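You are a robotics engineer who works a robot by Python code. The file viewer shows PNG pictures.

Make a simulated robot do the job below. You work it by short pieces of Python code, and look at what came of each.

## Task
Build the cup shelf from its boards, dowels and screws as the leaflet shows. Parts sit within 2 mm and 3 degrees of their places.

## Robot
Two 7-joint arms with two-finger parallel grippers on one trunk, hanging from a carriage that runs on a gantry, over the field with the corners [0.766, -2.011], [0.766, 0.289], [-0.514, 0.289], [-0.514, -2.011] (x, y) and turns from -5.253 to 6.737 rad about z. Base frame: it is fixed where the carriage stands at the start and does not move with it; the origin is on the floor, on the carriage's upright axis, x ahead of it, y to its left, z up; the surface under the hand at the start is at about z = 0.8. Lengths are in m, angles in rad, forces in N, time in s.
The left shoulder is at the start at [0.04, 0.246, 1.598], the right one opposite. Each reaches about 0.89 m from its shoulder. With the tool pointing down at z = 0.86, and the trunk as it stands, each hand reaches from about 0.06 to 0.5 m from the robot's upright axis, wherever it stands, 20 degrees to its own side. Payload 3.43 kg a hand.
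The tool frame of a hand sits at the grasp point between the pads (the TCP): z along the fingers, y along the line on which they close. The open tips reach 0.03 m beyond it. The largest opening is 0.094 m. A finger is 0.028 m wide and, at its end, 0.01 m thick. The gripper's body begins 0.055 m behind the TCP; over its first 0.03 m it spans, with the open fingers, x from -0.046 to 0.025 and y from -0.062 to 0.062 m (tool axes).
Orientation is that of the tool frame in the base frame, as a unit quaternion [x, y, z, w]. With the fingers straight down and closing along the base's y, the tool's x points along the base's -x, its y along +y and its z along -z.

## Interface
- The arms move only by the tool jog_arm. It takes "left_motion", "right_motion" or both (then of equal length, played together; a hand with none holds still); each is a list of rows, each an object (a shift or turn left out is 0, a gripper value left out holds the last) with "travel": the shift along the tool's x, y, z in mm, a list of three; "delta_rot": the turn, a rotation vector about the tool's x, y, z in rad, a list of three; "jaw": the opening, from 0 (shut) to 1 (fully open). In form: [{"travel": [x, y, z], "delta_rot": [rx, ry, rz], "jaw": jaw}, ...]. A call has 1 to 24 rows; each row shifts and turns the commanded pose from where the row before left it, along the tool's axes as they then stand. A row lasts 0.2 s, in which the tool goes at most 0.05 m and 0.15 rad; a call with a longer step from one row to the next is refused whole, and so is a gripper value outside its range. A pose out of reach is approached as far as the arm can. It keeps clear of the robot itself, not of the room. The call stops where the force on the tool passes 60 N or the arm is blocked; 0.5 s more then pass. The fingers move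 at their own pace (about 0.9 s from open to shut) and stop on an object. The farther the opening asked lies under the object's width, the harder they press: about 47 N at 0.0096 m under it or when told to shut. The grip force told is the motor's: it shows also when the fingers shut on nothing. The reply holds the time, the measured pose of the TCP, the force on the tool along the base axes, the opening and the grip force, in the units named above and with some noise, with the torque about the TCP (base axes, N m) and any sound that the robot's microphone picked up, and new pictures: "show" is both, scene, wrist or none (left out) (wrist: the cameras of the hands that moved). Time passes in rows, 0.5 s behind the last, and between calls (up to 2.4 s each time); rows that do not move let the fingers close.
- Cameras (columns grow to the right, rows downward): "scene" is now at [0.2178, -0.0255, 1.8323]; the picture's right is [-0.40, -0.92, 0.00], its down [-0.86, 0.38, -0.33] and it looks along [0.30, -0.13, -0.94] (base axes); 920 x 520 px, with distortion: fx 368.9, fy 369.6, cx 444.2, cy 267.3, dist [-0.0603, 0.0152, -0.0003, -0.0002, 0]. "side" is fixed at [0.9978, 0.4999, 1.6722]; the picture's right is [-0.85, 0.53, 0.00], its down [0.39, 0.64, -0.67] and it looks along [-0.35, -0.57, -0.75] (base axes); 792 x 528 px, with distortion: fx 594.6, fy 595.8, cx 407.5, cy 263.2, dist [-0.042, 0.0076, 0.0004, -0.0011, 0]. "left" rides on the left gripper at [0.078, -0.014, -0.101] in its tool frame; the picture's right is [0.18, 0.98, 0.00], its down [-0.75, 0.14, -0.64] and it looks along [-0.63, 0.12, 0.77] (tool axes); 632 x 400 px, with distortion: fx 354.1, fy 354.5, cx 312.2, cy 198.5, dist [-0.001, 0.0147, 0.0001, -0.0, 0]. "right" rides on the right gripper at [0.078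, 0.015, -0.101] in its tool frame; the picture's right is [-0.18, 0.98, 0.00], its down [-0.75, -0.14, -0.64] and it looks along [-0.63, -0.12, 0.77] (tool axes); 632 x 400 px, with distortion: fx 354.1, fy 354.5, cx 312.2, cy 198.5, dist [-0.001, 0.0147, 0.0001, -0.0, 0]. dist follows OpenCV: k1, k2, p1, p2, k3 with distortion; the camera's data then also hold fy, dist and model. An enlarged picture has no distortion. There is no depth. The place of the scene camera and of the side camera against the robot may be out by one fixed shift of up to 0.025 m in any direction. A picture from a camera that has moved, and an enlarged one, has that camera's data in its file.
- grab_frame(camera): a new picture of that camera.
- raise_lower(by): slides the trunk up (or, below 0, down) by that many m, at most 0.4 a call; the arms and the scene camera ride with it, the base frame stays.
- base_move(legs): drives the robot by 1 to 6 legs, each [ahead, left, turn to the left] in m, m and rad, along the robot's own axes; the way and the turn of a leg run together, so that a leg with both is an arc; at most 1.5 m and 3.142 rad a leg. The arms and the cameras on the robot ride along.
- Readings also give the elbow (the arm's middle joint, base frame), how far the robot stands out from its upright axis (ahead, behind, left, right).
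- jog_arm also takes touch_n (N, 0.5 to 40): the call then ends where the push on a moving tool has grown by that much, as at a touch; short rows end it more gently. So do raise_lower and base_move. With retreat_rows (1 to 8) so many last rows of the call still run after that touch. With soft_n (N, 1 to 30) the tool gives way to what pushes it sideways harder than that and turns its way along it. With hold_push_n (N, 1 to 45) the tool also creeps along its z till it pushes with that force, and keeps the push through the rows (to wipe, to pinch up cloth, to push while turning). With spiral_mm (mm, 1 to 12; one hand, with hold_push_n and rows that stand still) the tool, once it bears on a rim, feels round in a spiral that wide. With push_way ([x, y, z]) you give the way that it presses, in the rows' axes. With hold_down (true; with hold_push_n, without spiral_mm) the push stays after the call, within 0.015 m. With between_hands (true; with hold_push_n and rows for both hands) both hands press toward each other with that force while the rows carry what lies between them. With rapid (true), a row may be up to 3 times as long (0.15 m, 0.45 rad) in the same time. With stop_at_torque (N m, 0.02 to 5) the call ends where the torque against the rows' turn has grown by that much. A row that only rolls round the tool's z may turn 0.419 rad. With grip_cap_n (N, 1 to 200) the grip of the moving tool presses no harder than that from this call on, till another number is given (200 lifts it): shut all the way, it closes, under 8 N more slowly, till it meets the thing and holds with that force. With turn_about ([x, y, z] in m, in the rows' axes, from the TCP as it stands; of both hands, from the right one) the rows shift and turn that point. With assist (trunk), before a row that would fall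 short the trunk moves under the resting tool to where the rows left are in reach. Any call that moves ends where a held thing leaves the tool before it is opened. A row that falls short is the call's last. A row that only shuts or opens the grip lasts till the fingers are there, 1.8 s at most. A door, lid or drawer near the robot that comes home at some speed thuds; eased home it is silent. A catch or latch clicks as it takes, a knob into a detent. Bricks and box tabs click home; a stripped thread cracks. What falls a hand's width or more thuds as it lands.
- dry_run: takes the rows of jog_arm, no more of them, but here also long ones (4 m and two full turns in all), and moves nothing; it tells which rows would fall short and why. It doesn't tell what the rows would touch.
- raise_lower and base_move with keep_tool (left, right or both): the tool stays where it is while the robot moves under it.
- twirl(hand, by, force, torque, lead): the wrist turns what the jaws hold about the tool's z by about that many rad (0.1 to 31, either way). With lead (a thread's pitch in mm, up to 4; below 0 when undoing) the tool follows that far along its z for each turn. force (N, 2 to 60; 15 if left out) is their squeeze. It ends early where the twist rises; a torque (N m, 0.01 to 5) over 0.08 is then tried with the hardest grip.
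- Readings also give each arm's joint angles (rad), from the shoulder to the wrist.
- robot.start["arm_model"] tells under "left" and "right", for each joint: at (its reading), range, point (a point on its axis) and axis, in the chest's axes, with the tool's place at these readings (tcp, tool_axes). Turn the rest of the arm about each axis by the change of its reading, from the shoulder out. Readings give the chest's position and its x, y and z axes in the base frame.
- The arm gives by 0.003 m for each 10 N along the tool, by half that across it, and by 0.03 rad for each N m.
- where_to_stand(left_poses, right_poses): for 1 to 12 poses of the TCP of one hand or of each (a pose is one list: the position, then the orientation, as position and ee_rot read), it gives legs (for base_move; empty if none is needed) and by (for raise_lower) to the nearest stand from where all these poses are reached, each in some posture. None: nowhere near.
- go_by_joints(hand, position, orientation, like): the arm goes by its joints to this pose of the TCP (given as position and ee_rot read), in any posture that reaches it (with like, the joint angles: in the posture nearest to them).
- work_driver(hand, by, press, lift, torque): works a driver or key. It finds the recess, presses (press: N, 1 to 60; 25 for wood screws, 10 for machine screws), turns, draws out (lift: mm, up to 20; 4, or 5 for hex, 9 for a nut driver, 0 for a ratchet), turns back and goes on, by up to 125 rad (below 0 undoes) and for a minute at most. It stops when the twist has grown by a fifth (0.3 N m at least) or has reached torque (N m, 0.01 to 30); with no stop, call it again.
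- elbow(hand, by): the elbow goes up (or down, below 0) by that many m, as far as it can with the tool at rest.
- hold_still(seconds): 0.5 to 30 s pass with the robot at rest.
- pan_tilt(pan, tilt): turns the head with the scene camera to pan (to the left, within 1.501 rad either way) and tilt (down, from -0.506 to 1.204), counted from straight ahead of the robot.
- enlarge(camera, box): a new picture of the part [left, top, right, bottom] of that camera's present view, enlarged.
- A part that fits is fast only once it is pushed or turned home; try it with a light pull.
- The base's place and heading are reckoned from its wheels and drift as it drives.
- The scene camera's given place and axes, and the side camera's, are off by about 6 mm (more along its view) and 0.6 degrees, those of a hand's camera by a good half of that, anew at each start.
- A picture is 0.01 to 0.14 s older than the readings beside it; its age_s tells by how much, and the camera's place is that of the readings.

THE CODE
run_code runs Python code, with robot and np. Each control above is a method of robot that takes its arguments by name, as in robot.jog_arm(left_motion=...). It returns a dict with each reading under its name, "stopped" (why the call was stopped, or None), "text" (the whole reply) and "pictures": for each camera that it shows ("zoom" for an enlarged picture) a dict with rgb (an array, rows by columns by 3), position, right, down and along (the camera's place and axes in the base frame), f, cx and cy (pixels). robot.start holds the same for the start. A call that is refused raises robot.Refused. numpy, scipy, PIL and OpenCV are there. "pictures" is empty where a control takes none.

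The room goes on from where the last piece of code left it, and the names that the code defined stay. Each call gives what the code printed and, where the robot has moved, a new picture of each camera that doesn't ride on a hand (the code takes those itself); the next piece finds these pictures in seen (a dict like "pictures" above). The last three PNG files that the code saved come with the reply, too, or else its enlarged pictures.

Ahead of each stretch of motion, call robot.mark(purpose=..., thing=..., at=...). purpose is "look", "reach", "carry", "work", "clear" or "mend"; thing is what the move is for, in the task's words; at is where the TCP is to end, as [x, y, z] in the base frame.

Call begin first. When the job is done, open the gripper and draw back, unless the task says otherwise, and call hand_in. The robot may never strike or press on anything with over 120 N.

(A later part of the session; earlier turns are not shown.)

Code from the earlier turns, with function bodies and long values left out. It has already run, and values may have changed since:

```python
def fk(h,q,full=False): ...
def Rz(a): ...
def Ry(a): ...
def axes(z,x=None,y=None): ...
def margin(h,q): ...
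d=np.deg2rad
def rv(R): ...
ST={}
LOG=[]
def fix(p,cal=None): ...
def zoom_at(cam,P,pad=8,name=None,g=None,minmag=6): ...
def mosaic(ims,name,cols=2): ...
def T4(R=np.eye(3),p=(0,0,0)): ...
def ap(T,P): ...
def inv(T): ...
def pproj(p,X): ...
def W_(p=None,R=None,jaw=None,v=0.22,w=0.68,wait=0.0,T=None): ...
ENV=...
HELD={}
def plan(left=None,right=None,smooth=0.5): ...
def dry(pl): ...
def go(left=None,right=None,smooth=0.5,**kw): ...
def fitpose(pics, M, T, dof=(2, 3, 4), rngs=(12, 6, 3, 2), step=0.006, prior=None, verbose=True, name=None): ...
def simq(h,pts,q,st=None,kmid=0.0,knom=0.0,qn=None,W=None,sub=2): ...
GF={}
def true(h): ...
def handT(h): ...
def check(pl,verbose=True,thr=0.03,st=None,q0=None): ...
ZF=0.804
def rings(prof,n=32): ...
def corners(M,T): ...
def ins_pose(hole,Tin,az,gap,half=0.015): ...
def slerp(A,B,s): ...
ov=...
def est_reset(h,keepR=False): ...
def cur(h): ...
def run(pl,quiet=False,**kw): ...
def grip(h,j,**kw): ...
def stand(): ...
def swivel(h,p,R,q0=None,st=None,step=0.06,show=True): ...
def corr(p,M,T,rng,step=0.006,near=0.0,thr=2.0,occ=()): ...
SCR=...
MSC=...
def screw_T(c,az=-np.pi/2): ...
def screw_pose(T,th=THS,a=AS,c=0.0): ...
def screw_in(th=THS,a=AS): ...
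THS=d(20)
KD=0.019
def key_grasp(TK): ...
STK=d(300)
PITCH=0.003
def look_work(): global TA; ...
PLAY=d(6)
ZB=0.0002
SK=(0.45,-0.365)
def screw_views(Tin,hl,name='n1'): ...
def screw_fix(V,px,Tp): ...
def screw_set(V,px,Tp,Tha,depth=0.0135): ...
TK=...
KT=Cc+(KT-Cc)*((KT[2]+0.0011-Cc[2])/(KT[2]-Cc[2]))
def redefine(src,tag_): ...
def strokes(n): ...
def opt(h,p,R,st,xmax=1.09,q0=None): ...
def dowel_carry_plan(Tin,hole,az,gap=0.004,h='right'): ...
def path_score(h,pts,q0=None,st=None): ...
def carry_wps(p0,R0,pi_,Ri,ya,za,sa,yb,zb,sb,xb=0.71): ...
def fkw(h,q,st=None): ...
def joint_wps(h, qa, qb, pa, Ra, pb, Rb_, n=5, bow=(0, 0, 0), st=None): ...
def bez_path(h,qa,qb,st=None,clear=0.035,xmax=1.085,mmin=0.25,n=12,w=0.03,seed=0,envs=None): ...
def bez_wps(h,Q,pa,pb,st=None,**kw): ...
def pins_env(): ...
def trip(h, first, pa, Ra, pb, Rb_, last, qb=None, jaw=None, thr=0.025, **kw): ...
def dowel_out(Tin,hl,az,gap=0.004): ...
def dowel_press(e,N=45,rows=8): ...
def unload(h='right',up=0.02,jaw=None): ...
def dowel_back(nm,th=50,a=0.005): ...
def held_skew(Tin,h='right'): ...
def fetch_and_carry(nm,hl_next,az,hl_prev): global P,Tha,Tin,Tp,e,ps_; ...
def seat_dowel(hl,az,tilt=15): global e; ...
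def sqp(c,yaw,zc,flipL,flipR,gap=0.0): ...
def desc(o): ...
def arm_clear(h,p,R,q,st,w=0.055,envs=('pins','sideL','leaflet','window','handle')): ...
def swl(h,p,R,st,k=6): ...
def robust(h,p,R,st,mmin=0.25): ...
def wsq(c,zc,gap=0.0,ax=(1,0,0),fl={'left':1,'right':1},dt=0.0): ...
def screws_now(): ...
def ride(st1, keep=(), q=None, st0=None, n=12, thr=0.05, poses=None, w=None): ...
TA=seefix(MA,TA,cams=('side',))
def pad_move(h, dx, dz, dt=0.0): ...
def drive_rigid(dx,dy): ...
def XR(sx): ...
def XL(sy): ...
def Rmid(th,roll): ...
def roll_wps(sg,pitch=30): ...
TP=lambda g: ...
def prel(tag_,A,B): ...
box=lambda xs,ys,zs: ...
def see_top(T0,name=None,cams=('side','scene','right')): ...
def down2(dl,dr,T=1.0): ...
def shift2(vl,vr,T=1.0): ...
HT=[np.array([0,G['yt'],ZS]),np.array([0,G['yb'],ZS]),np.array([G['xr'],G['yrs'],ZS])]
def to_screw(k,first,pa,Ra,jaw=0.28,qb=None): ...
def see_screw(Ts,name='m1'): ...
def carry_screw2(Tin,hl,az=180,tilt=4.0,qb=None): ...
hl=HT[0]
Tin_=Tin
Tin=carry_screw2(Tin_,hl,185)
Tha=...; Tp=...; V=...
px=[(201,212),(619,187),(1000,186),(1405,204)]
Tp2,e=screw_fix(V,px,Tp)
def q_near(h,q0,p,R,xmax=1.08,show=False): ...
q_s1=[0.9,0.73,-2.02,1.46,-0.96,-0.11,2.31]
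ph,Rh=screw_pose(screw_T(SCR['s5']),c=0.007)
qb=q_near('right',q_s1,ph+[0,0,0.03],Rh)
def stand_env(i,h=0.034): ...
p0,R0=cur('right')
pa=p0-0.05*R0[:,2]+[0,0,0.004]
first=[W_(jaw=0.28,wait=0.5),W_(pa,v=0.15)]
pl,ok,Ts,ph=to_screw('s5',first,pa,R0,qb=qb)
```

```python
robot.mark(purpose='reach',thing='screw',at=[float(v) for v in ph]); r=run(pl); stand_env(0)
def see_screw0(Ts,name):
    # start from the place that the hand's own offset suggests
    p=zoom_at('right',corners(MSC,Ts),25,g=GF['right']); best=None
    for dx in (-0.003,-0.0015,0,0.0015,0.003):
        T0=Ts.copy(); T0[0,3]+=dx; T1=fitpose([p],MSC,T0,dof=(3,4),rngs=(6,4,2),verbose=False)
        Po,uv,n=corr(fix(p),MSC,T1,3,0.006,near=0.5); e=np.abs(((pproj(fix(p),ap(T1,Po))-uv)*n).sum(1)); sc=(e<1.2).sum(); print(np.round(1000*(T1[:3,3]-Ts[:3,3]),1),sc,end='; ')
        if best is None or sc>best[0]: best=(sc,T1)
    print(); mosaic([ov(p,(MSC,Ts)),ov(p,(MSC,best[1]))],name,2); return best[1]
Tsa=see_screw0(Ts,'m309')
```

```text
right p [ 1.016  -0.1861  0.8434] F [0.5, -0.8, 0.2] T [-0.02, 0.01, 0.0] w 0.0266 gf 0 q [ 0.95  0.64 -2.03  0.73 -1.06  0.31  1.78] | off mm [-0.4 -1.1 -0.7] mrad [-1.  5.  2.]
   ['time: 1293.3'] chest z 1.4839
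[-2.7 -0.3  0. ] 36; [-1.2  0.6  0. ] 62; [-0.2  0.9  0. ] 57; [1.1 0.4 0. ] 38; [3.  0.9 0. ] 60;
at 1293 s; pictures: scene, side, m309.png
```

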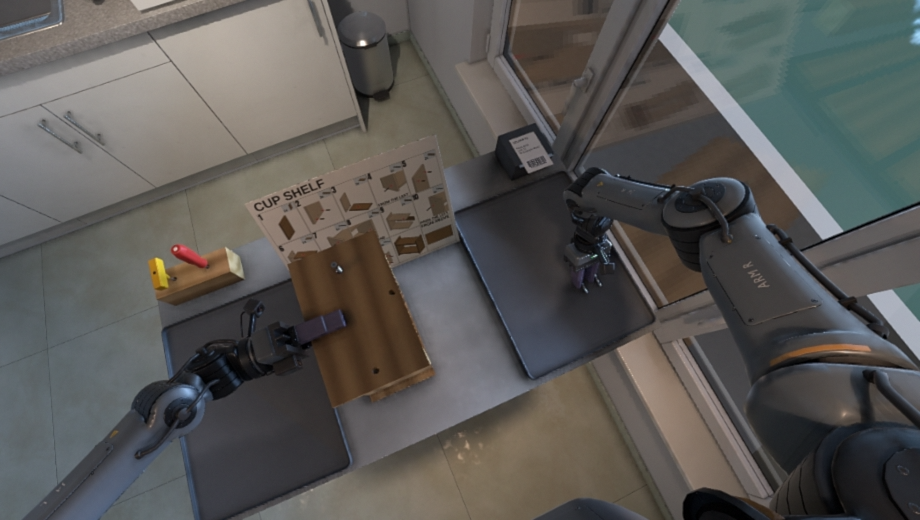

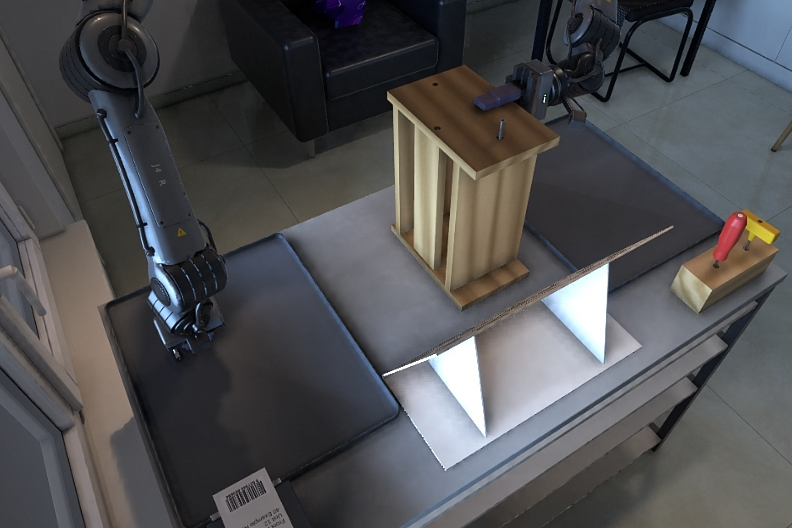

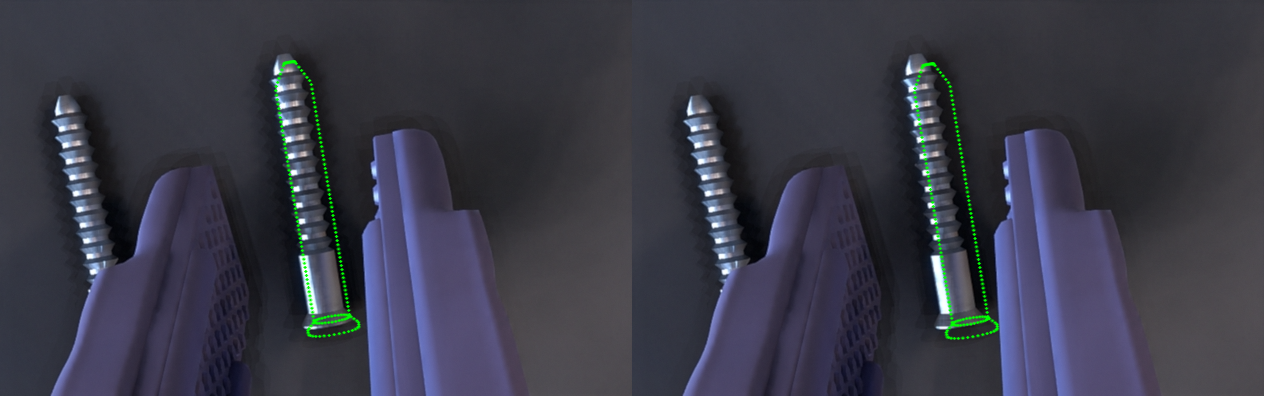

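```python
def pick_screw2(Tsa):
    h='right'; pp,Rp=screw_pose(Tsa,c=0.0); pa=true(h)[0]; p0,R0=cur(h); t=p0+(pp-pa); t[2]=0.5*(t[2]+pp[2])
    r=go(right=[W_(t+[0,0,0.003],Rp,v=0.02),W_(t-[0,0,0.004],v=0.006)],smooth=0.1,touch_n=2)
    if not r['stopped']: print('no touch'); return None
    p=zoom_at('right',corners(MSC,Tsa),25); mosaic([ov(p,(MSC,Tsa))],'m1',1)
    Th=handT(h); cz=ap(Th,[-0.014,0,0.03]); u=Tsa[:3,2]; aa=(cz-(Tsa[:3,3]-0.025*u))@u; lat=ap(inv(Th),Tsa[:3,3]-0.015*u)[1]
    print('a %.1f mm, lateral %.1f mm, corner z %.4f'%(aa*1000,lat*1000,cz[2]))
    if not(0.0055<aa<0.0105 and abs(lat)<0.004 and abs(cz[2]-ZF)<0.0028): return None
    grip(h,0,grip_cap_n=30)
    if not 0.0048<ST[h+'_grip_width']<0.007: print('bad width'); return None
    return screw_in(THS,aa)
Tsa=Ts.copy(); Tsa[:3,3]+=[0.0008,-0.0014,0]
Tin_=pick_screw2(Tsa); print(Tin_ is not None)
```

```text
right p [ 1.0157 -0.1851  0.837 ] F [0.0, -0.1, 0.8] T [0.03, -0.01, 0.02] w 0.0266 gf 0 q [ 0.94  0.61 -2.04  0.69 -1.05  0.32  1.77] | off mm [-0.9  0.5  3.7] mrad [-2.  4.  3.]
   ['time: 1294.9', "stopped in row 6 (right hand): the force on the tool changed by as much as was asked; the commanded pose now lies on the row's line, as far along as the tool got"] chest z 1.4839
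a 7.2 mm, lateral -1.8 mm, corner z 0.8042
right p [ 1.0157 -0.1859  0.8368] F [-0.6, -0.3, -0.8] T [0.02, 0.01, -0.05] w 0.0055 gf 44 q [ 0.94  0.61 -2.04  0.68 -1.06  0.32  1.77] | off mm [ 0.  -0.9 -0.1] mrad [-4. -5.  2.]
   ['time: 1296.4'] chest z 1.4839
True
at 1296 s; pictures: scene, side, m1.png
```

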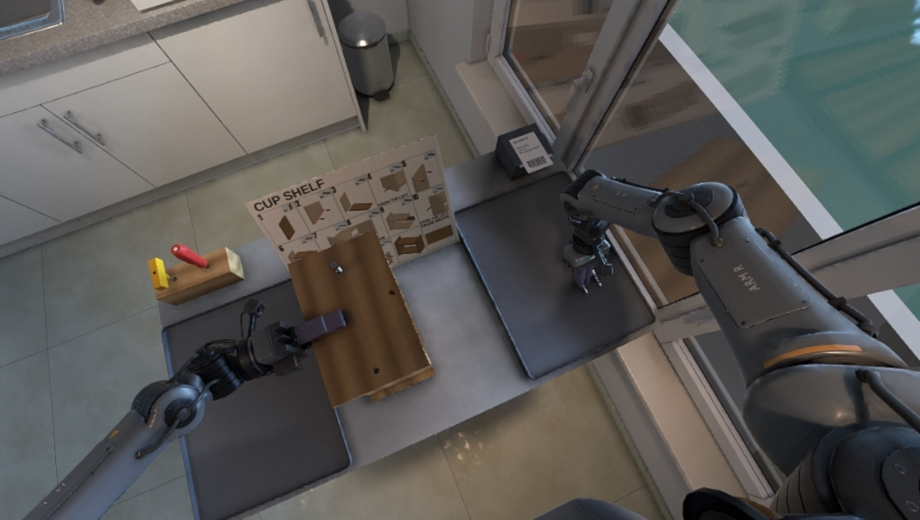

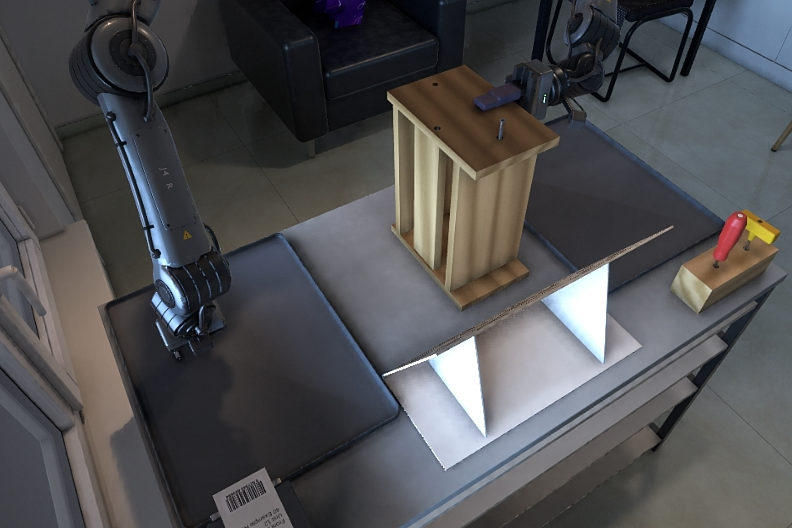

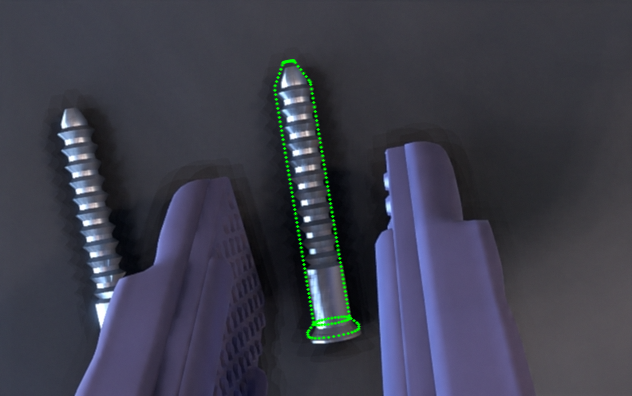

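```python
hl=HT[1]; look_work()
Tin=carry_screw2(Tin_,hl,190)
if Tin is not None: Tha,Tp,V=screw_views(Tin,hl)
```

```text
path cost 1.05 [ 0.98  0.4  -0.05  0.79 -0.24  0.13  0.42]
right 25 rows, margin 0.23 (j5@9), short 0.000, q [ 0.8   0.84 -1.31  2.18 -0.64  0.1   0.83] elbow [ 1.03 -0.3   1.32]
  near: ['right held-sideR 5mm@24', 'right fing-trayR 8mm@0', 'right held-trayR 9mm@0', 'right fing-table 12mm@0', 'right held-table 13mm@0']
dry: every row is in reach
right p [ 0.5296 -0.2296  1.1792] F [0.2, -0.3, -0.4] T [0.0, -0.03, 0.01] w 0.0056 gf 29 q [ 1.05  0.86 -1.63  2.19 -0.44  0.12  0.89] | off mm [ 0.  -0.4  0.7] mrad [-0.  3. -5.]
   ['time: 1302.3'] chest z 1.4839
hole - tip [ 1.6  1.1 -5.4]
at 1302 s; pictures: scene, side, n1.png
```

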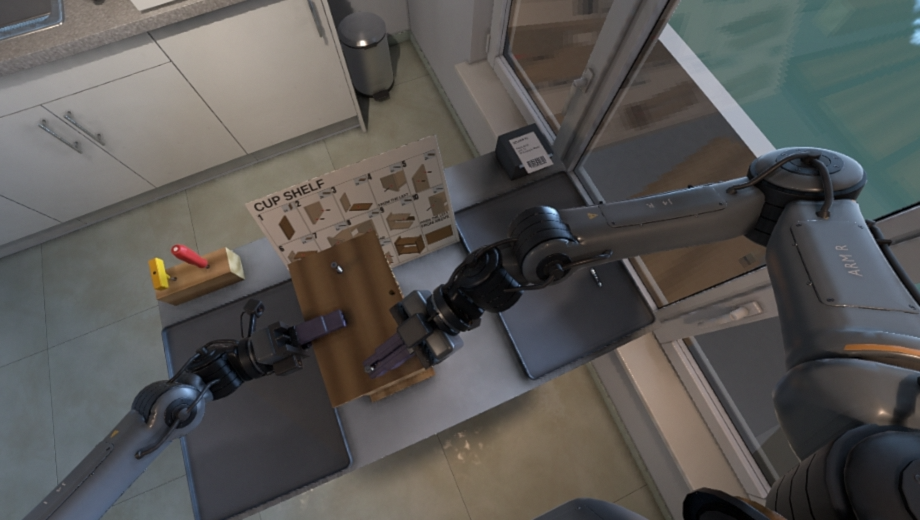

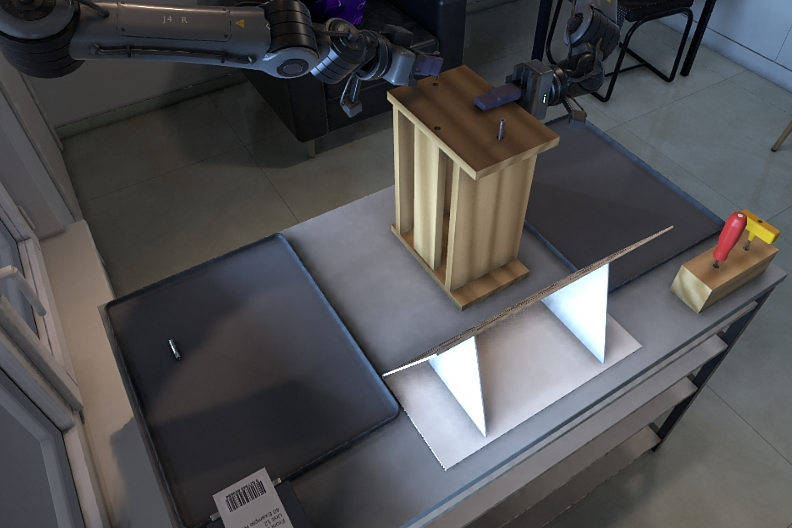

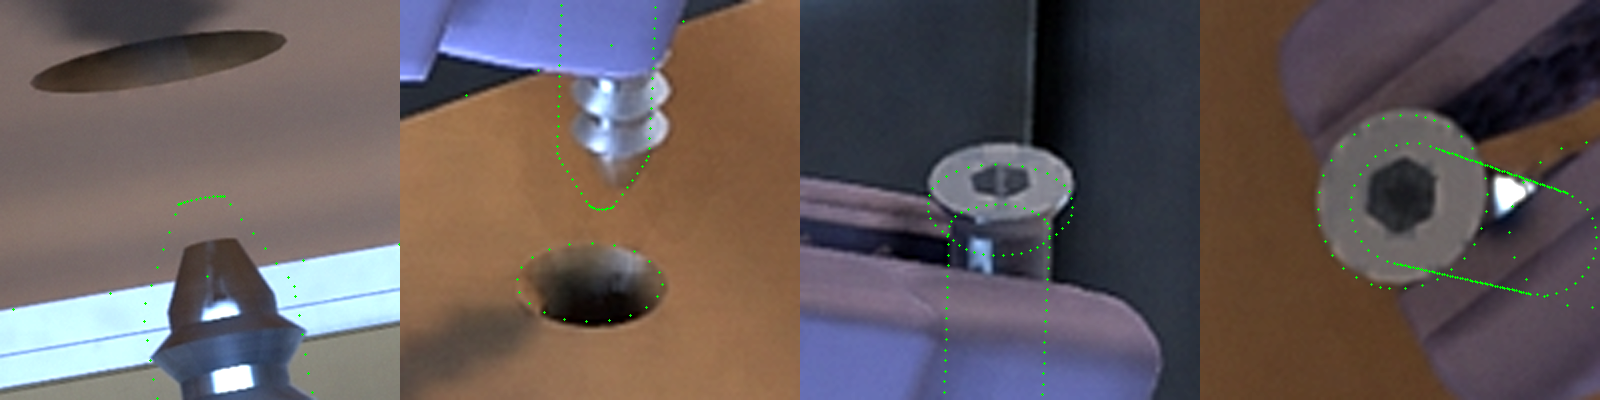

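```python
px=[(211,240),(617,186),(1001,181),(1402,196)]
Tp2,e=screw_fix(V,px,Tp)
if abs(e[0])<0.005 and abs(e[1])<0.003: ok=screw_set(V,px,Tp,Tha); print(ok)
```

```text
len 50.3 err 0.31 0.16 tilt deg [-1.7 -0.2] hole - tip [ 2.8  1.1 -6.6]
len 50.3 err 0.31 0.16 tilt deg [-1.7 -0.2] hole - tip [ 2.8  1.1 -6.6]
right p [ 0.5314 -0.2285  1.1601] F [-1.3, -1.6, 1.7] T [-0.05, 0.07, 0.04] w 0.0056 gf 28 q [ 1.06  0.85 -1.66  2.16 -0.43  0.11  0.87] | off mm [ 0.1 -0.1  0.3] mrad [-1.  3. -1.]
   ['time: 1305.2'] chest z 1.4827
hole - tip [-0.8 -0.5 13.3]
True
at 1305 s; pictures: scene, side, n2.png
```

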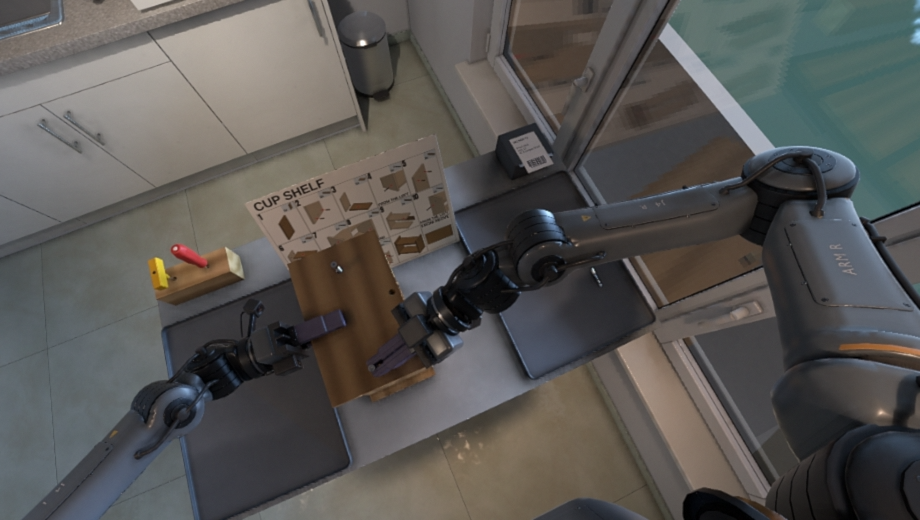

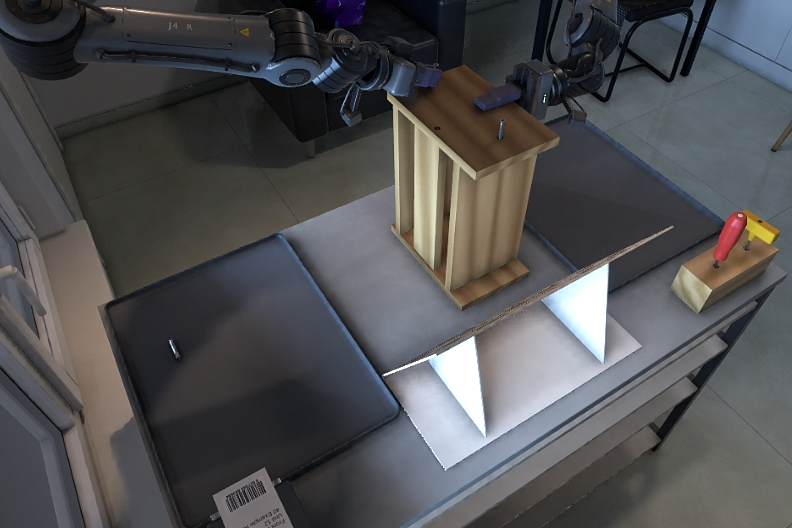

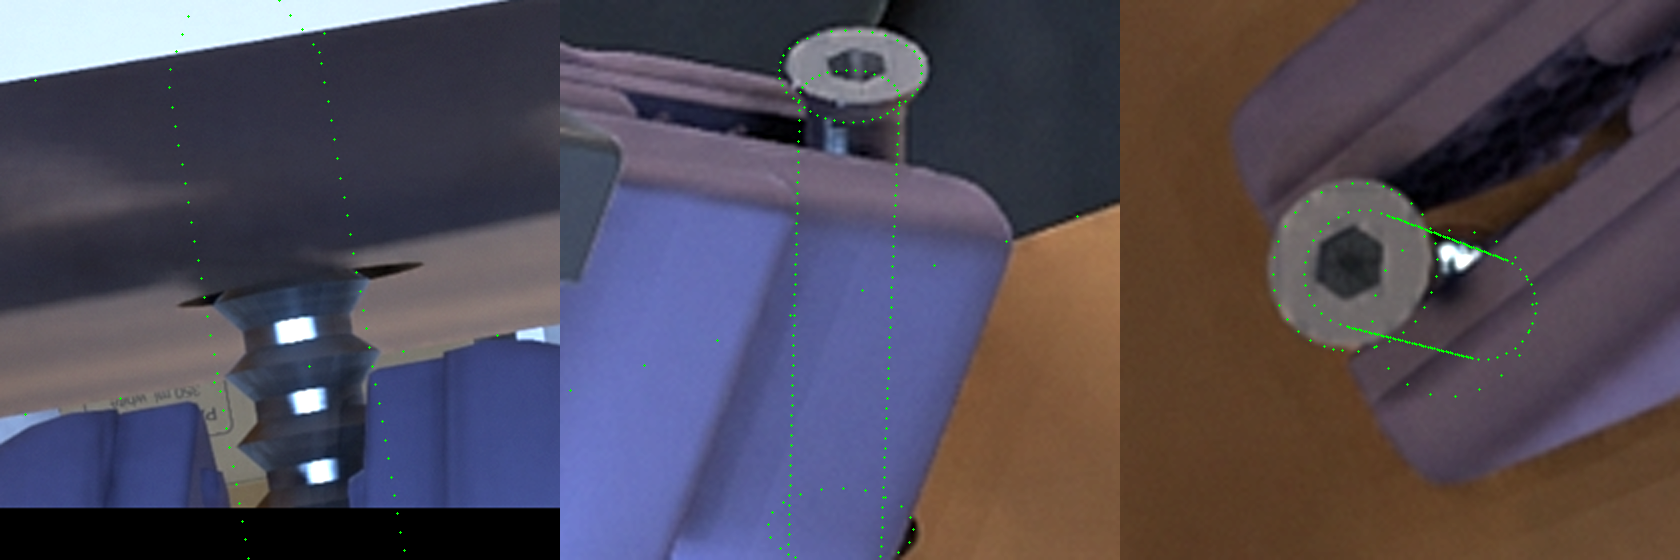

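```python
q_s5=[0.94,0.61,-2.04,0.68,-1.06,0.32,1.77]
ph,Rh=screw_pose(screw_T(SCR['s6']),c=0.007); qb=q_near('right',q_s5,ph+[0,0,0.03],Rh); print(np.round(qb,2),margin('right',qb).min())
HELD.pop('right',None); p0,R0=cur('right'); pa=p0-0.05*R0[:,2]+[0,0,0.004]
first=[W_(jaw=0.28,wait=0.5),W_(pa,v=0.15)]
pl,ok,Ts,ph=to_screw('s6',first,pa,R0,qb=qb); print(ok)
pl2=dict(right=pl['right']+[(ph-[0,0,0.011],Rh,None)]); r=dry(pl2)
```

```text
[ 1.05  0.72 -2.15  0.79 -1.04  0.38  1.77] 0.4149084497622746
   path cost 1.03 [ 0.9   0.24  0.    0.85 -0.25  0.05  0.34]
right 26 rows, margin 0.20 (j5@19), short 0.000, q [ 0.85  0.5  -1.93  0.27 -1.17  0.39  1.46] elbow [ 0.93 -0.26  1.27]
  near: ['right fing-sideR 4mm@0', 'right fing-trayR 7mm@25', 'right fing-table 11mm@25', 'right fing-shA 21mm@0']
dry: every row is in reach
True
dry: every row is in reach
at 1305 s; pictures: scene, side
```

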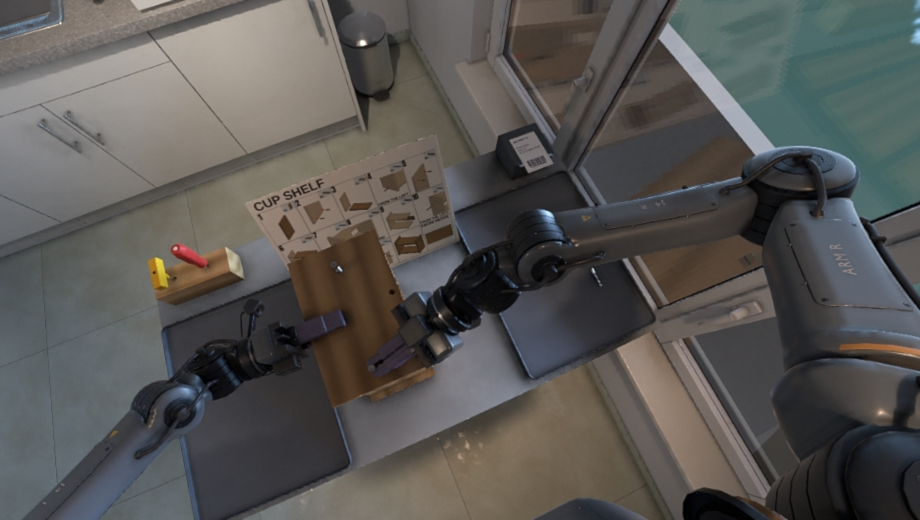

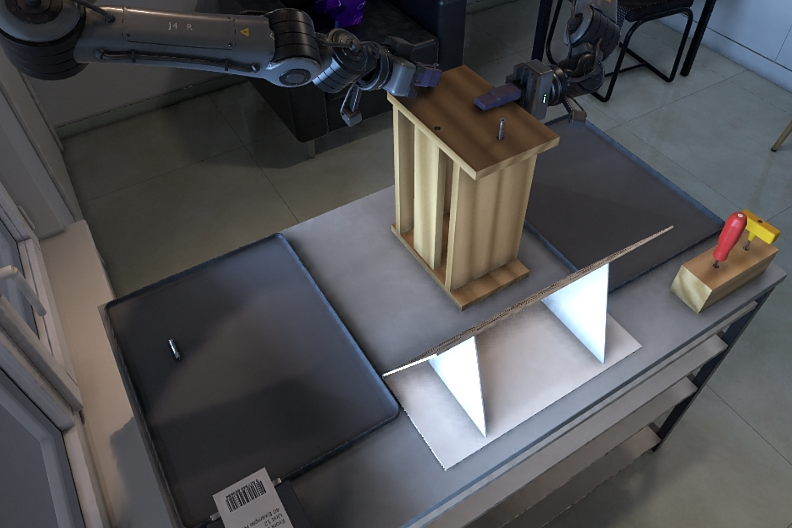

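```python
print(STK,PLAY,PITCH,ZB,KT,KD,np.round(TK,3))
def merge(*pls):
    out={}
    for p_ in pls: out.update(p_)
    n=max(len(v) for v in out.values()); return {h:v+[v[-1]]*(n-len(v)) for h,v in out.items()}
plR=pl; est_reset('left'); pL,RL=cur('left')
s0=stand(); dS=np.array([SK[0]-s0[0],SK[1]-s0[1],0]); gK,RK=key_grasp(TK); RK=axes([0.04,0.0,-1],x=RK[:,0]); hov=np.array([gK[0]-0.006,gK[1]-0.002,0.992])-dS; print(hov,np.round(RK,2))
wL=[W_(jaw=0.5,wait=0.4),W_(pL+[-0.085,0,0.0]),W_(pL+[-0.18,0.04,0.0],slerp(RL,RK,0.4)),W_(hov,RK)]
plL=plan(left=wL,smooth=0.4); pl=merge(plL,plR); rep=check(pl,thr=0.025); r=dry(pl)
```

```text
5.235987755982989 0.10471975511965978 0.003 0.0002 [-0.0022 -0.0006  0.1113] 0.019 [[ 0.012 -0.997  0.08   0.07 ]
 [-0.999 -0.009  0.038  0.193]
 [-0.037 -0.081 -0.996  0.935]
 [ 0.     0.     0.     1.   ]]
[0.1632 0.0301 0.992 ] [[ 0.01 -1.    0.04]
 [-1.   -0.01  0.  ]
 [ 0.   -0.04 -1.  ]]
left 30 rows, margin 0.04 (j3@13), short 0.226, q [ 1.8   0.62 -2.53  1.88 -0.64 -0.3  -2.94] elbow [ 0.12 -0.2   1.52]
right 30 rows, margin 0.20 (j5@19), short 0.000, q [ 0.86  0.51 -1.93  0.3  -1.16  0.38  1.48] elbow [ 0.94 -0.26  1.27]
  near: ['right fing-sideR 4mm@0', 'right fing-trayR 7mm@25', 'right fing-table 11mm@25', 'left fing-sideR 12mm@0', 'right fing-shA 21mm@0', 'left body-sideR 24mm@0']
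dry: left hand would fall short: row 18, 19, 20, 21, 22, 23, 24 (row 18: joint 3, 5 at its end (1 is at the shoulder); short by 0.004 m and 0.052 rad; another posture of the arm reaches the last pose; with assist the robot looks for a place from which the rows are in reach)
at 1305 s; pictures: scene, side
```

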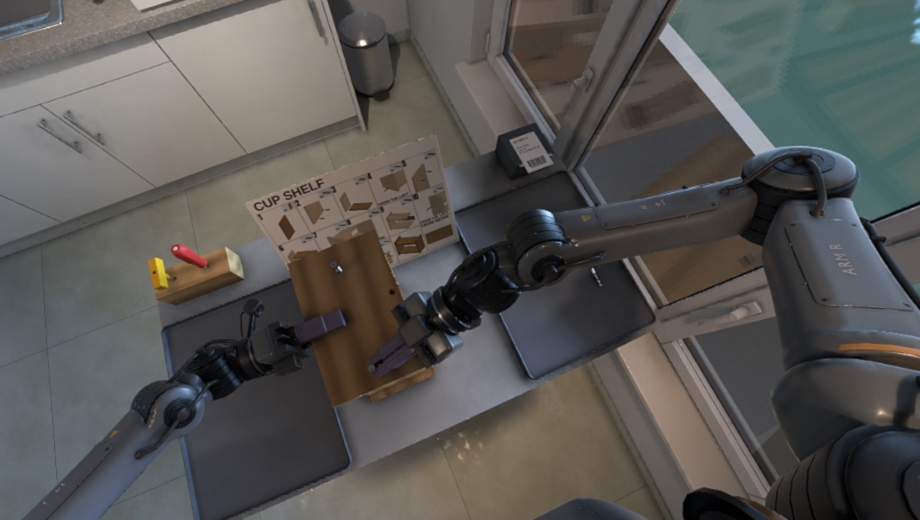

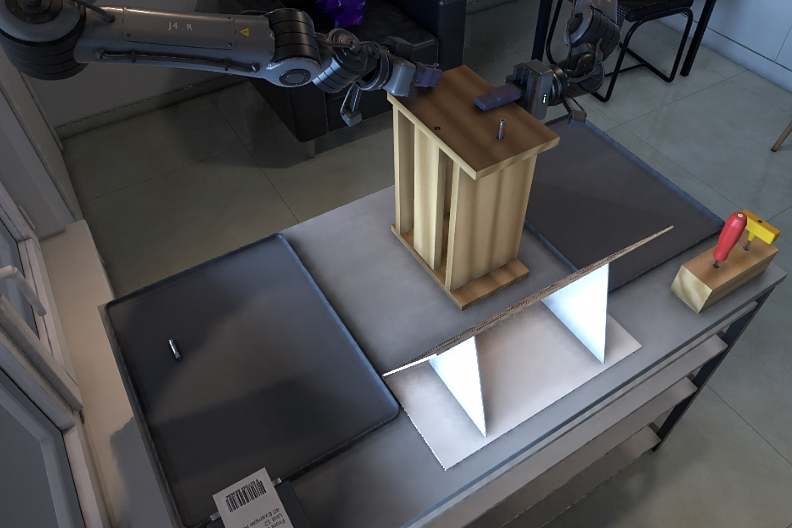

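```python
stK=[SK[0],SK[1],np.pi/2,1.50]
o=opt('left',gK,key_grasp(TK)[1],stK); print(np.round(o[0],2),np.round(o[1],2),np.round(o[2],2))
o=opt('left',hov,RK,stand()); print(np.round(o[0],2),np.round(o[1],2),np.round(o[2],2))
print(type(LOG),len(LOG)); print(str(LOG[-1])[:600])
```

```text
0.66 [ 0.53  0.26  0.15  0.72 -0.68 -1.2   0.4 ] [ 0.11 -0.13  1.23]
0.5 [ 1.36  0.67 -2.02  1.03 -0.97  0.18  2.02] [ 0.11 -0.21  1.41]
<class 'list'> 456
{'stopped': None, 'time': 1305.2, 'left_position': array([ 0.4536, -0.137 ,  1.1214]), 'left_ee_rot': array([0.4999, 0.5001, 0.5001, 0.4999]), 'left_wrist_force': [1.1, -0.8, 0.8], 'left_wrist_torque': [0.06, 0.24, 0.04], 'left_grip_width': 0.0204, 'left_grip_force': 46.7, 'left_joint angles': [0.641, 0.969, -1.377, 1.723, -0.161, 0.82, -0.887], 'left_elbow': [0.0399, -0.3486, 1.314], 'right_position': array([ 0.5315, -0.2288,  1.1599]), 'right_ee_rot': array([ 0.851 ,  0.0731, -0.518 ,  0.0461]), 'right_wrist_force': [-1.3, -1.6, 1.7], 'right_wrist_torque': [-0.05, 0.07, 0.04], 'right_grip_wi
at 1305 s; pictures: none, as the robot has not moved
```

```python
for i,l in enumerate(LOG):
    p=l['left_position']
    if p[1]>0.0 and p[0]<0.2 and p[2]<1.02: print(i,l['time'],np.round(p,3),np.round(l['left_joint angles'],2),np.round(l['left_elbow'],2),round(l['left_grip_width'],4))
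```

```text
83 194.6 [0.17  0.024 0.99 ] [ 0.93  0.53 -0.9   0.64 -1.3  -0.53  1.43] [ 0.15 -0.24  1.33] 0.0472
84 199.2 [0.07  0.199 0.99 ] [ 0.93  0.53 -0.9   0.64 -1.3  -0.53  1.43] [ 0.05 -0.07  1.33] 0.0472
85 200.8 [0.074 0.196 0.917] [ 0.94  0.3  -0.61  0.12 -0.92 -0.68  0.85] [ 0.12 -0.05  1.32] 0.0472
86 201.7 [0.074 0.196 0.917] [ 0.94  0.31 -0.62  0.12 -0.93 -0.67  0.86] [ 0.12 -0.05  1.33] 0.0255
137 473.0 [0.071 0.191 1.011] [ 1.4   0.66 -2.06  1.13 -0.97  0.12  2.1 ] [ 0.   -0.04  1.43] 0.0254
138 474.8 [0.074 0.197 0.917] [ 1.18  0.47 -2.07  0.74 -0.84  0.21  2.01] [ 0.06 -0.03  1.36] 0.0254
139 477.1 [0.072 0.195 1.008] [ 1.38  0.65 -2.04  1.1  -0.98  0.11  2.09] [ 0.   -0.04  1.43] 0.0465
140 481.7 [0.168 0.032 1.008] [ 1.38  0.65 -2.04  1.1  -0.98  0.11  2.08] [ 0.1  -0.2   1.43] 0.0465
190 604.0 [0.149 0.025 0.99 ] [ 0.92  0.66 -1.08  0.85 -1.22 -0.34  1.57] [ 0.1  -0.26  1.34] 0.0473
191 605.8 [0.149 0.025 0.99 ] [ 0.92  0.66 -1.08  0.85 -1.22 -0.34  1.57] [ 0.1  -0.26  1.34] 0.0473
192 607.6 [0.149 0.025 0.99 ] [ 0.92  0.66 -1.08  0.85 -1.22 -0.34  1.57] [ 0.1  -0.26  1.34] 0.0473
193 612.3 [0.149 0.025 0.99 ] [ 0.92  0.66 -1.08  0.85 -1.22 -0.34  1.57] [ 0.1  -0.26  1.34] 0.0473
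194 615.5 [0.149 0.025 0.99 ] [ 0.92  0.66 -1.08  0.85 -1.22 -0.34  1.57] [ 0.1  -0.26  1.34] 0.0473
195 619.0 [0.149 0.025 0.99 ] [ 0.92  0.66 -1.08  0.85 -1.22 -0.34  1.57] [ 0.1  -0.26  1.34] 0.0473
196 620.8 [0.07  0.194 0.989] [ 0.92  0.66 -1.08  0.85 -1.22 -0.34  1.57] [ 0.02 -0.09  1.34] 0.0473
197 622.7 [0.073 0.194 0.917] [ 0.92  0.46 -1.14  0.44 -1.05 -0.25  1.35] [ 0.08 -0.06  1.32] 0.0258
250 788.8 [0.069 0.19  1.01 ] [ 1.34  0.64 -1.98  0.98 -1.01  0.14  2.  ] [ 0.03 -0.05  1.42] 0.0257
251 791.0 [0.074 0.198 0.918] [ 1.11  0.32 -2.09  0.38 -0.87  0.38  1.9 ] [ 0.12 -0.04  1.34] 0.0257
252 793.9 [0.073 0.199 1.008] [ 1.32  0.6  -1.94  0.9  -1.03  0.14  1.96] [ 0.04 -0.05  1.41] 0.0467
253 798.1 [0.156 0.039 1.008] [ 1.32  0.6  -1.95  0.9  -1.03  0.14  1.96] [ 0.12 -0.21  1.42] 0.0467
267 839.5 [0.149 0.052 0.905] [ 1.23  0.49 -2.18  1.24 -0.74 -0.06 -2.33] [ 0.01 -0.09  1.38] 0.094
268 841.2 [0.164 0.049 0.835] [ 1.06  0.33 -2.2   0.94 -0.67  0.01 -2.37] [ 0.07 -0.1   1.33] 0.0813
269 842.2 [0.164 0.049 0.836] [ 1.07  0.33 -2.2   0.94 -0.67  0.01 -2.37] [ 0.07 -0.1   1.33] 0.0698
282 877.2 [0.145 0.026 0.991] [ 0.92  0.59 -0.97  0.75 -1.29 -0.45  1.52] [ 0.11 -0.25  1.33] 0.0471
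283 879.0 [0.145 0.026 0.991] [ 0.92  0.59 -0.97  0.75 -1.29 -0.45  1.52] [ 0.11 -0.25  1.33] 0.0471
284 881.0 [0.145 0.026 0.991] [ 0.92  0.59 -0.97  0.75 -1.29 -0.45  1.52] [ 0.11 -0.25  1.33] 0.0471
285 886.0 [0.145 0.026 0.991] [ 0.92  0.6  -0.96  0.76 -1.29 -0.45  1.52] [ 0.11 -0.25  1.33] 0.0471
286 888.3 [0.145 0.026 0.991] [ 0.92  0.6  -0.96  0.76 -1.29 -0.45  1.52] [ 0.11 -0.25  1.33] 0.0471
287 891.8 [0.145 0.026 0.991] [ 0.92  0.6  -0.96  0.76 -1.29 -0.45  1.52] [ 0.11 -0.25  1.33] 0.0471
288 893.6 [0.064 0.191 0.991] [ 0.92  0.6  -0.96  0.76 -1.29 -0.45  1.52] [ 0.03 -0.08  1.34] 0.0471
289 895.7 [0.074 0.196 0.918] [ 0.95  0.36 -1.03  0.27 -1.06 -0.38  1.23] [ 0.11 -0.05  1.32] 0.0253
353 1047.1 [0.072 0.195 1.012] [ 1.4   0.64 -2.07  1.06 -0.97  0.15  2.07] [ 0.02 -0.04  1.43] 0.0252
354 1049.0 [0.074 0.194 0.917] [ 1.17  0.45 -2.08  0.67 -0.84  0.25  1.99] [ 0.08 -0.04  1.36] 0.0252
355 1051.3 [0.075 0.193 1.008] [ 1.37  0.64 -2.04  1.06 -0.98  0.13  2.06] [ 0.02 -0.04  1.42] 0.0466
356 1055.7 [0.156 0.022 1.009] [ 1.37  0.64 -2.04  1.06 -0.98  0.13  2.06] [ 0.1  -0.22  1.43] 0.0466
at 1305 s; pictures: none, as the robot has not moved
```

```python
hov=np.array([gK[0]-0.006,gK[1]-0.002,0.975])-dS
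qbL=q_near('left',[1.1,0.63,-1.5,0.9,-1.1,-0.1,1.8],hov,RK,xmax=9); print(np.round(qbL,2))
paL=pL+[-0.085,0,0.0]
plL,ok=trip('left',[W_(jaw=0.5,wait=0.4),W_(paL)],paL,RL,hov,RK,[],qb=qbL); print(ok)
pl=merge(plL,plR); rep=check(pl,thr=0.025); r=dry(pl)
print(np.round([p for p,R,j in pl['left']][::3],3))
```

```text
[ 1.21  0.67 -1.75  0.92 -1.07  0.05  1.87]
   path cost 0.81 [ 0.14  0.43 -0.05  0.3   0.32 -0.18  0.03]
left 31 rows, margin 0.18 (j5@30), short 0.000, q [ 0.93  0.62 -1.02  0.79 -1.28 -0.4   1.55] elbow [ 0.13 -0.24  1.32]
  near: ['left fing-sideR 12mm@0', 'left body-sideR 24mm@0']
dry: every row is in reach
True
left 31 rows, margin 0.18 (j5@30), short 0.000, q [ 0.93  0.62 -1.02  0.79 -1.28 -0.4   1.55] elbow [ 0.13 -0.24  1.32]
right 31 rows, margin 0.20 (j5@19), short 0.000, q [ 0.86  0.52 -1.93  0.31 -1.16  0.38  1.49] elbow [ 0.94 -0.26  1.27]
  near: ['right fing-sideR 4mm@0', 'right fing-trayR 7mm@25', 'right fing-table 11mm@25', 'left fing-sideR 12mm@0', 'right fing-shA 21mm@0', 'left body-sideR 24mm@0']
dry: every row is in reach
[[ 0.453 -0.137  1.121]
 [ 0.402 -0.137  1.121]
 [ 0.346 -0.111  1.108]
 [ 0.314 -0.079  1.089]
 [ 0.281 -0.049  1.067]
 [ 0.25  -0.025  1.045]
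 [ 0.221 -0.006  1.022]
 [ 0.196  0.009  1.002]
 [ 0.177  0.02   0.985]
 [ 0.165  0.027  0.975]
 [ 0.163  0.03   0.975]]
at 1305 s; pictures: scene, side
```

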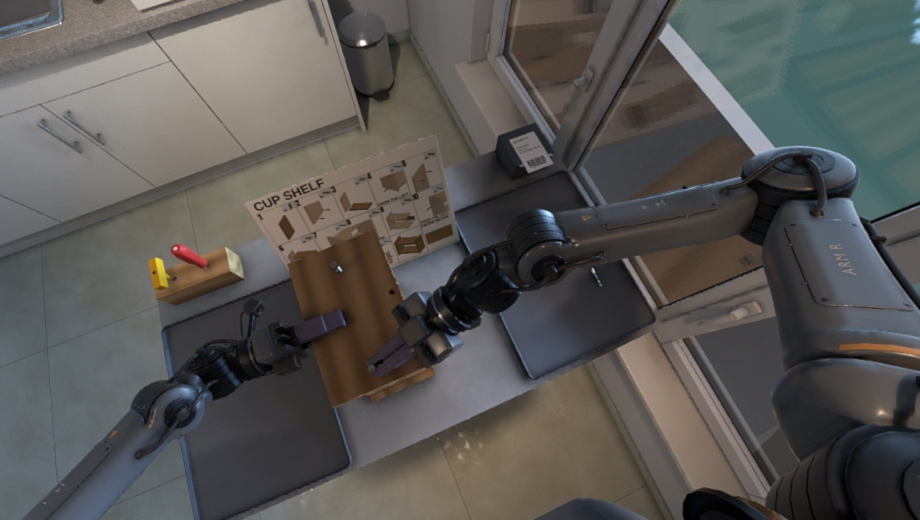

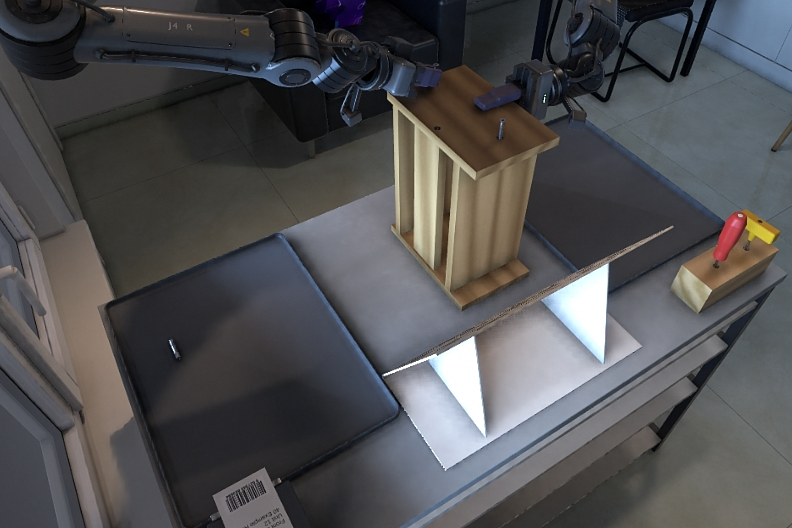

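```python
robot.mark(purpose='reach',thing='screw',at=[float(v) for v in ph]); r=run(pl); stand_env(1); look_work(); print(np.round(TA[:3,3],4),np.round(np.degrees(rv(TA[:3,:3])),2))
p=zoom_at('right',corners(MSC,Ts),25); mosaic([ov(p,(MSC,Ts))],'m310',1)
```

```text
left p [0.1624 0.0308 0.9745] F [-0.9, -0.4, 0.5] T [-0.01, -0.03, 0.01] w 0.0473 gf 0 q [ 0.98  0.64 -1.18  0.81 -1.24 -0.29  1.61] | off mm [-0.8  0.7 -0.5] mrad [3. 0. 2.]
right p [ 1.0584 -0.1829  0.845 ] F [-0.2, -0.2, -0.3] T [0.01, 0.03, 0.02] w 0.0265 gf 0 q [ 0.91  0.58 -2.08  0.49 -1.06  0.44  1.65] | off mm [-0.   2.2  0.9] mrad [ 5. -1. -3.]
   ['time: 1313.7'] chest z 1.4844
[ 0.5025 -0.1344  0.816 ] [-0.07 -0.04  0.34]
at 1314 s; pictures: scene, side, m310.png
```

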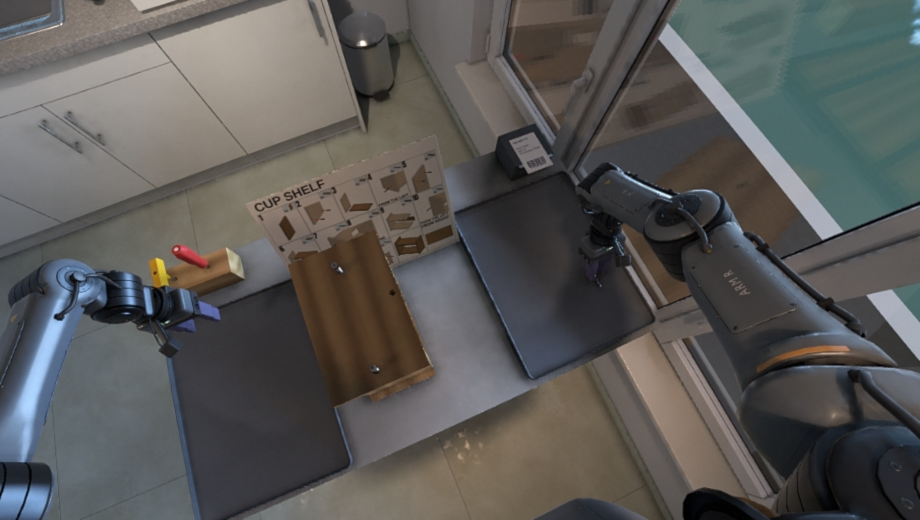

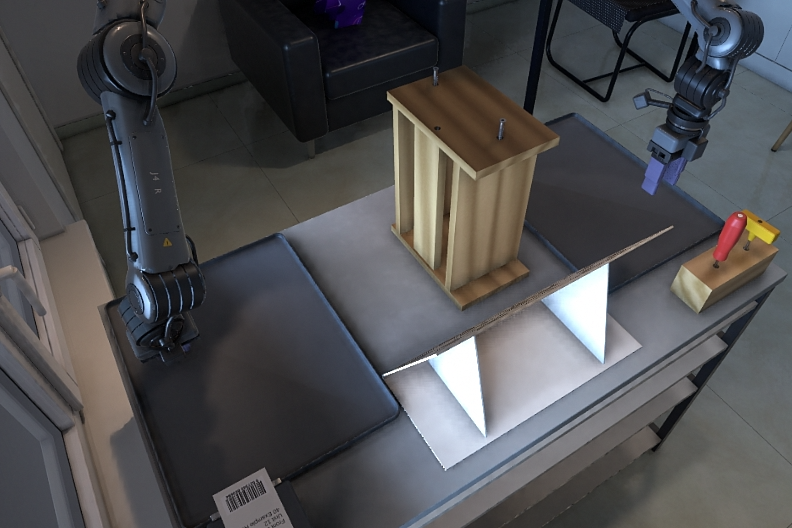

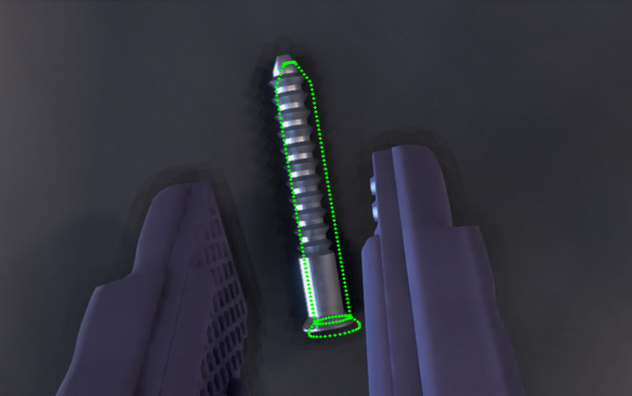

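```python
Tsa=Ts.copy(); Tsa[:3,3]+=[0.0008,-0.0009,0]
Tin_=pick_screw2(Tsa)
if Tin_ is not None:
    hl=HT[2]; Tin=carry_screw2(Tin_,hl,185)
    if Tin is not None: Tha,Tp,V=screw_views(Tin,hl)
```

```text
right p [ 1.0593 -0.1857  0.837 ] F [-1.1, 0.1, 1.2] T [0.03, 0.0, 0.01] w 0.0265 gf 0 q [ 0.88  0.54 -2.08  0.41 -1.06  0.47  1.63] | off mm [ 0.6 -0.6  4.3] mrad [ 6. -2. -4.]
   ['time: 1315.4', "stopped in row 6 (right hand): the force on the tool changed by as much as was asked; the commanded pose now lies on the row's line, as far along as the tool got"] chest z 1.4838
a 7.5 mm, lateral 0.1 mm, corner z 0.8038
right p [ 1.0595 -0.1848  0.8376] F [0.5, 0.0, 0.1] T [-0.03, -0.01, 0.04] w 0.0058 gf 28 q [ 0.88  0.52 -2.12  0.37 -1.06  0.51  1.63] | off mm [0.2 0.9 0.6] mrad [-2.  1. -2.]
   ['time: 1317.5'] chest z 1.4838
   path cost 0.90 [ 0.14  0.56 -0.02  0.37 -0.06 -0.05 -0.04]
right 23 rows, margin 0.31 (j5@2), short 0.000, q [ 0.85  0.91 -1.21  1.94 -0.71  0.34  0.79] elbow [ 1.04 -0.31  1.34]
  near: ['right held-sideR 5mm@22', 'right fing-trayR 9mm@0', 'right held-trayR 10mm@0', 'right fing-table 13mm@0', 'right held-table 14mm@0']
dry: every row is in reach
right p [ 0.5957 -0.1258  1.1783] F [0.4, -0.9, -0.3] T [0.04, 0.04, 0.0] w 0.0058 gf 29 q [ 1.1   0.94 -1.56  1.96 -0.49  0.37  0.88] | off mm [-1.8 -1.   0.2] mrad [-1. -3. -2.]
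   ['time: 1322.3'] chest z 1.486
hole - tip [ 1.7  1.2 -5.3]
at 1322 s; pictures: scene, side, m1.png, n1.png
```

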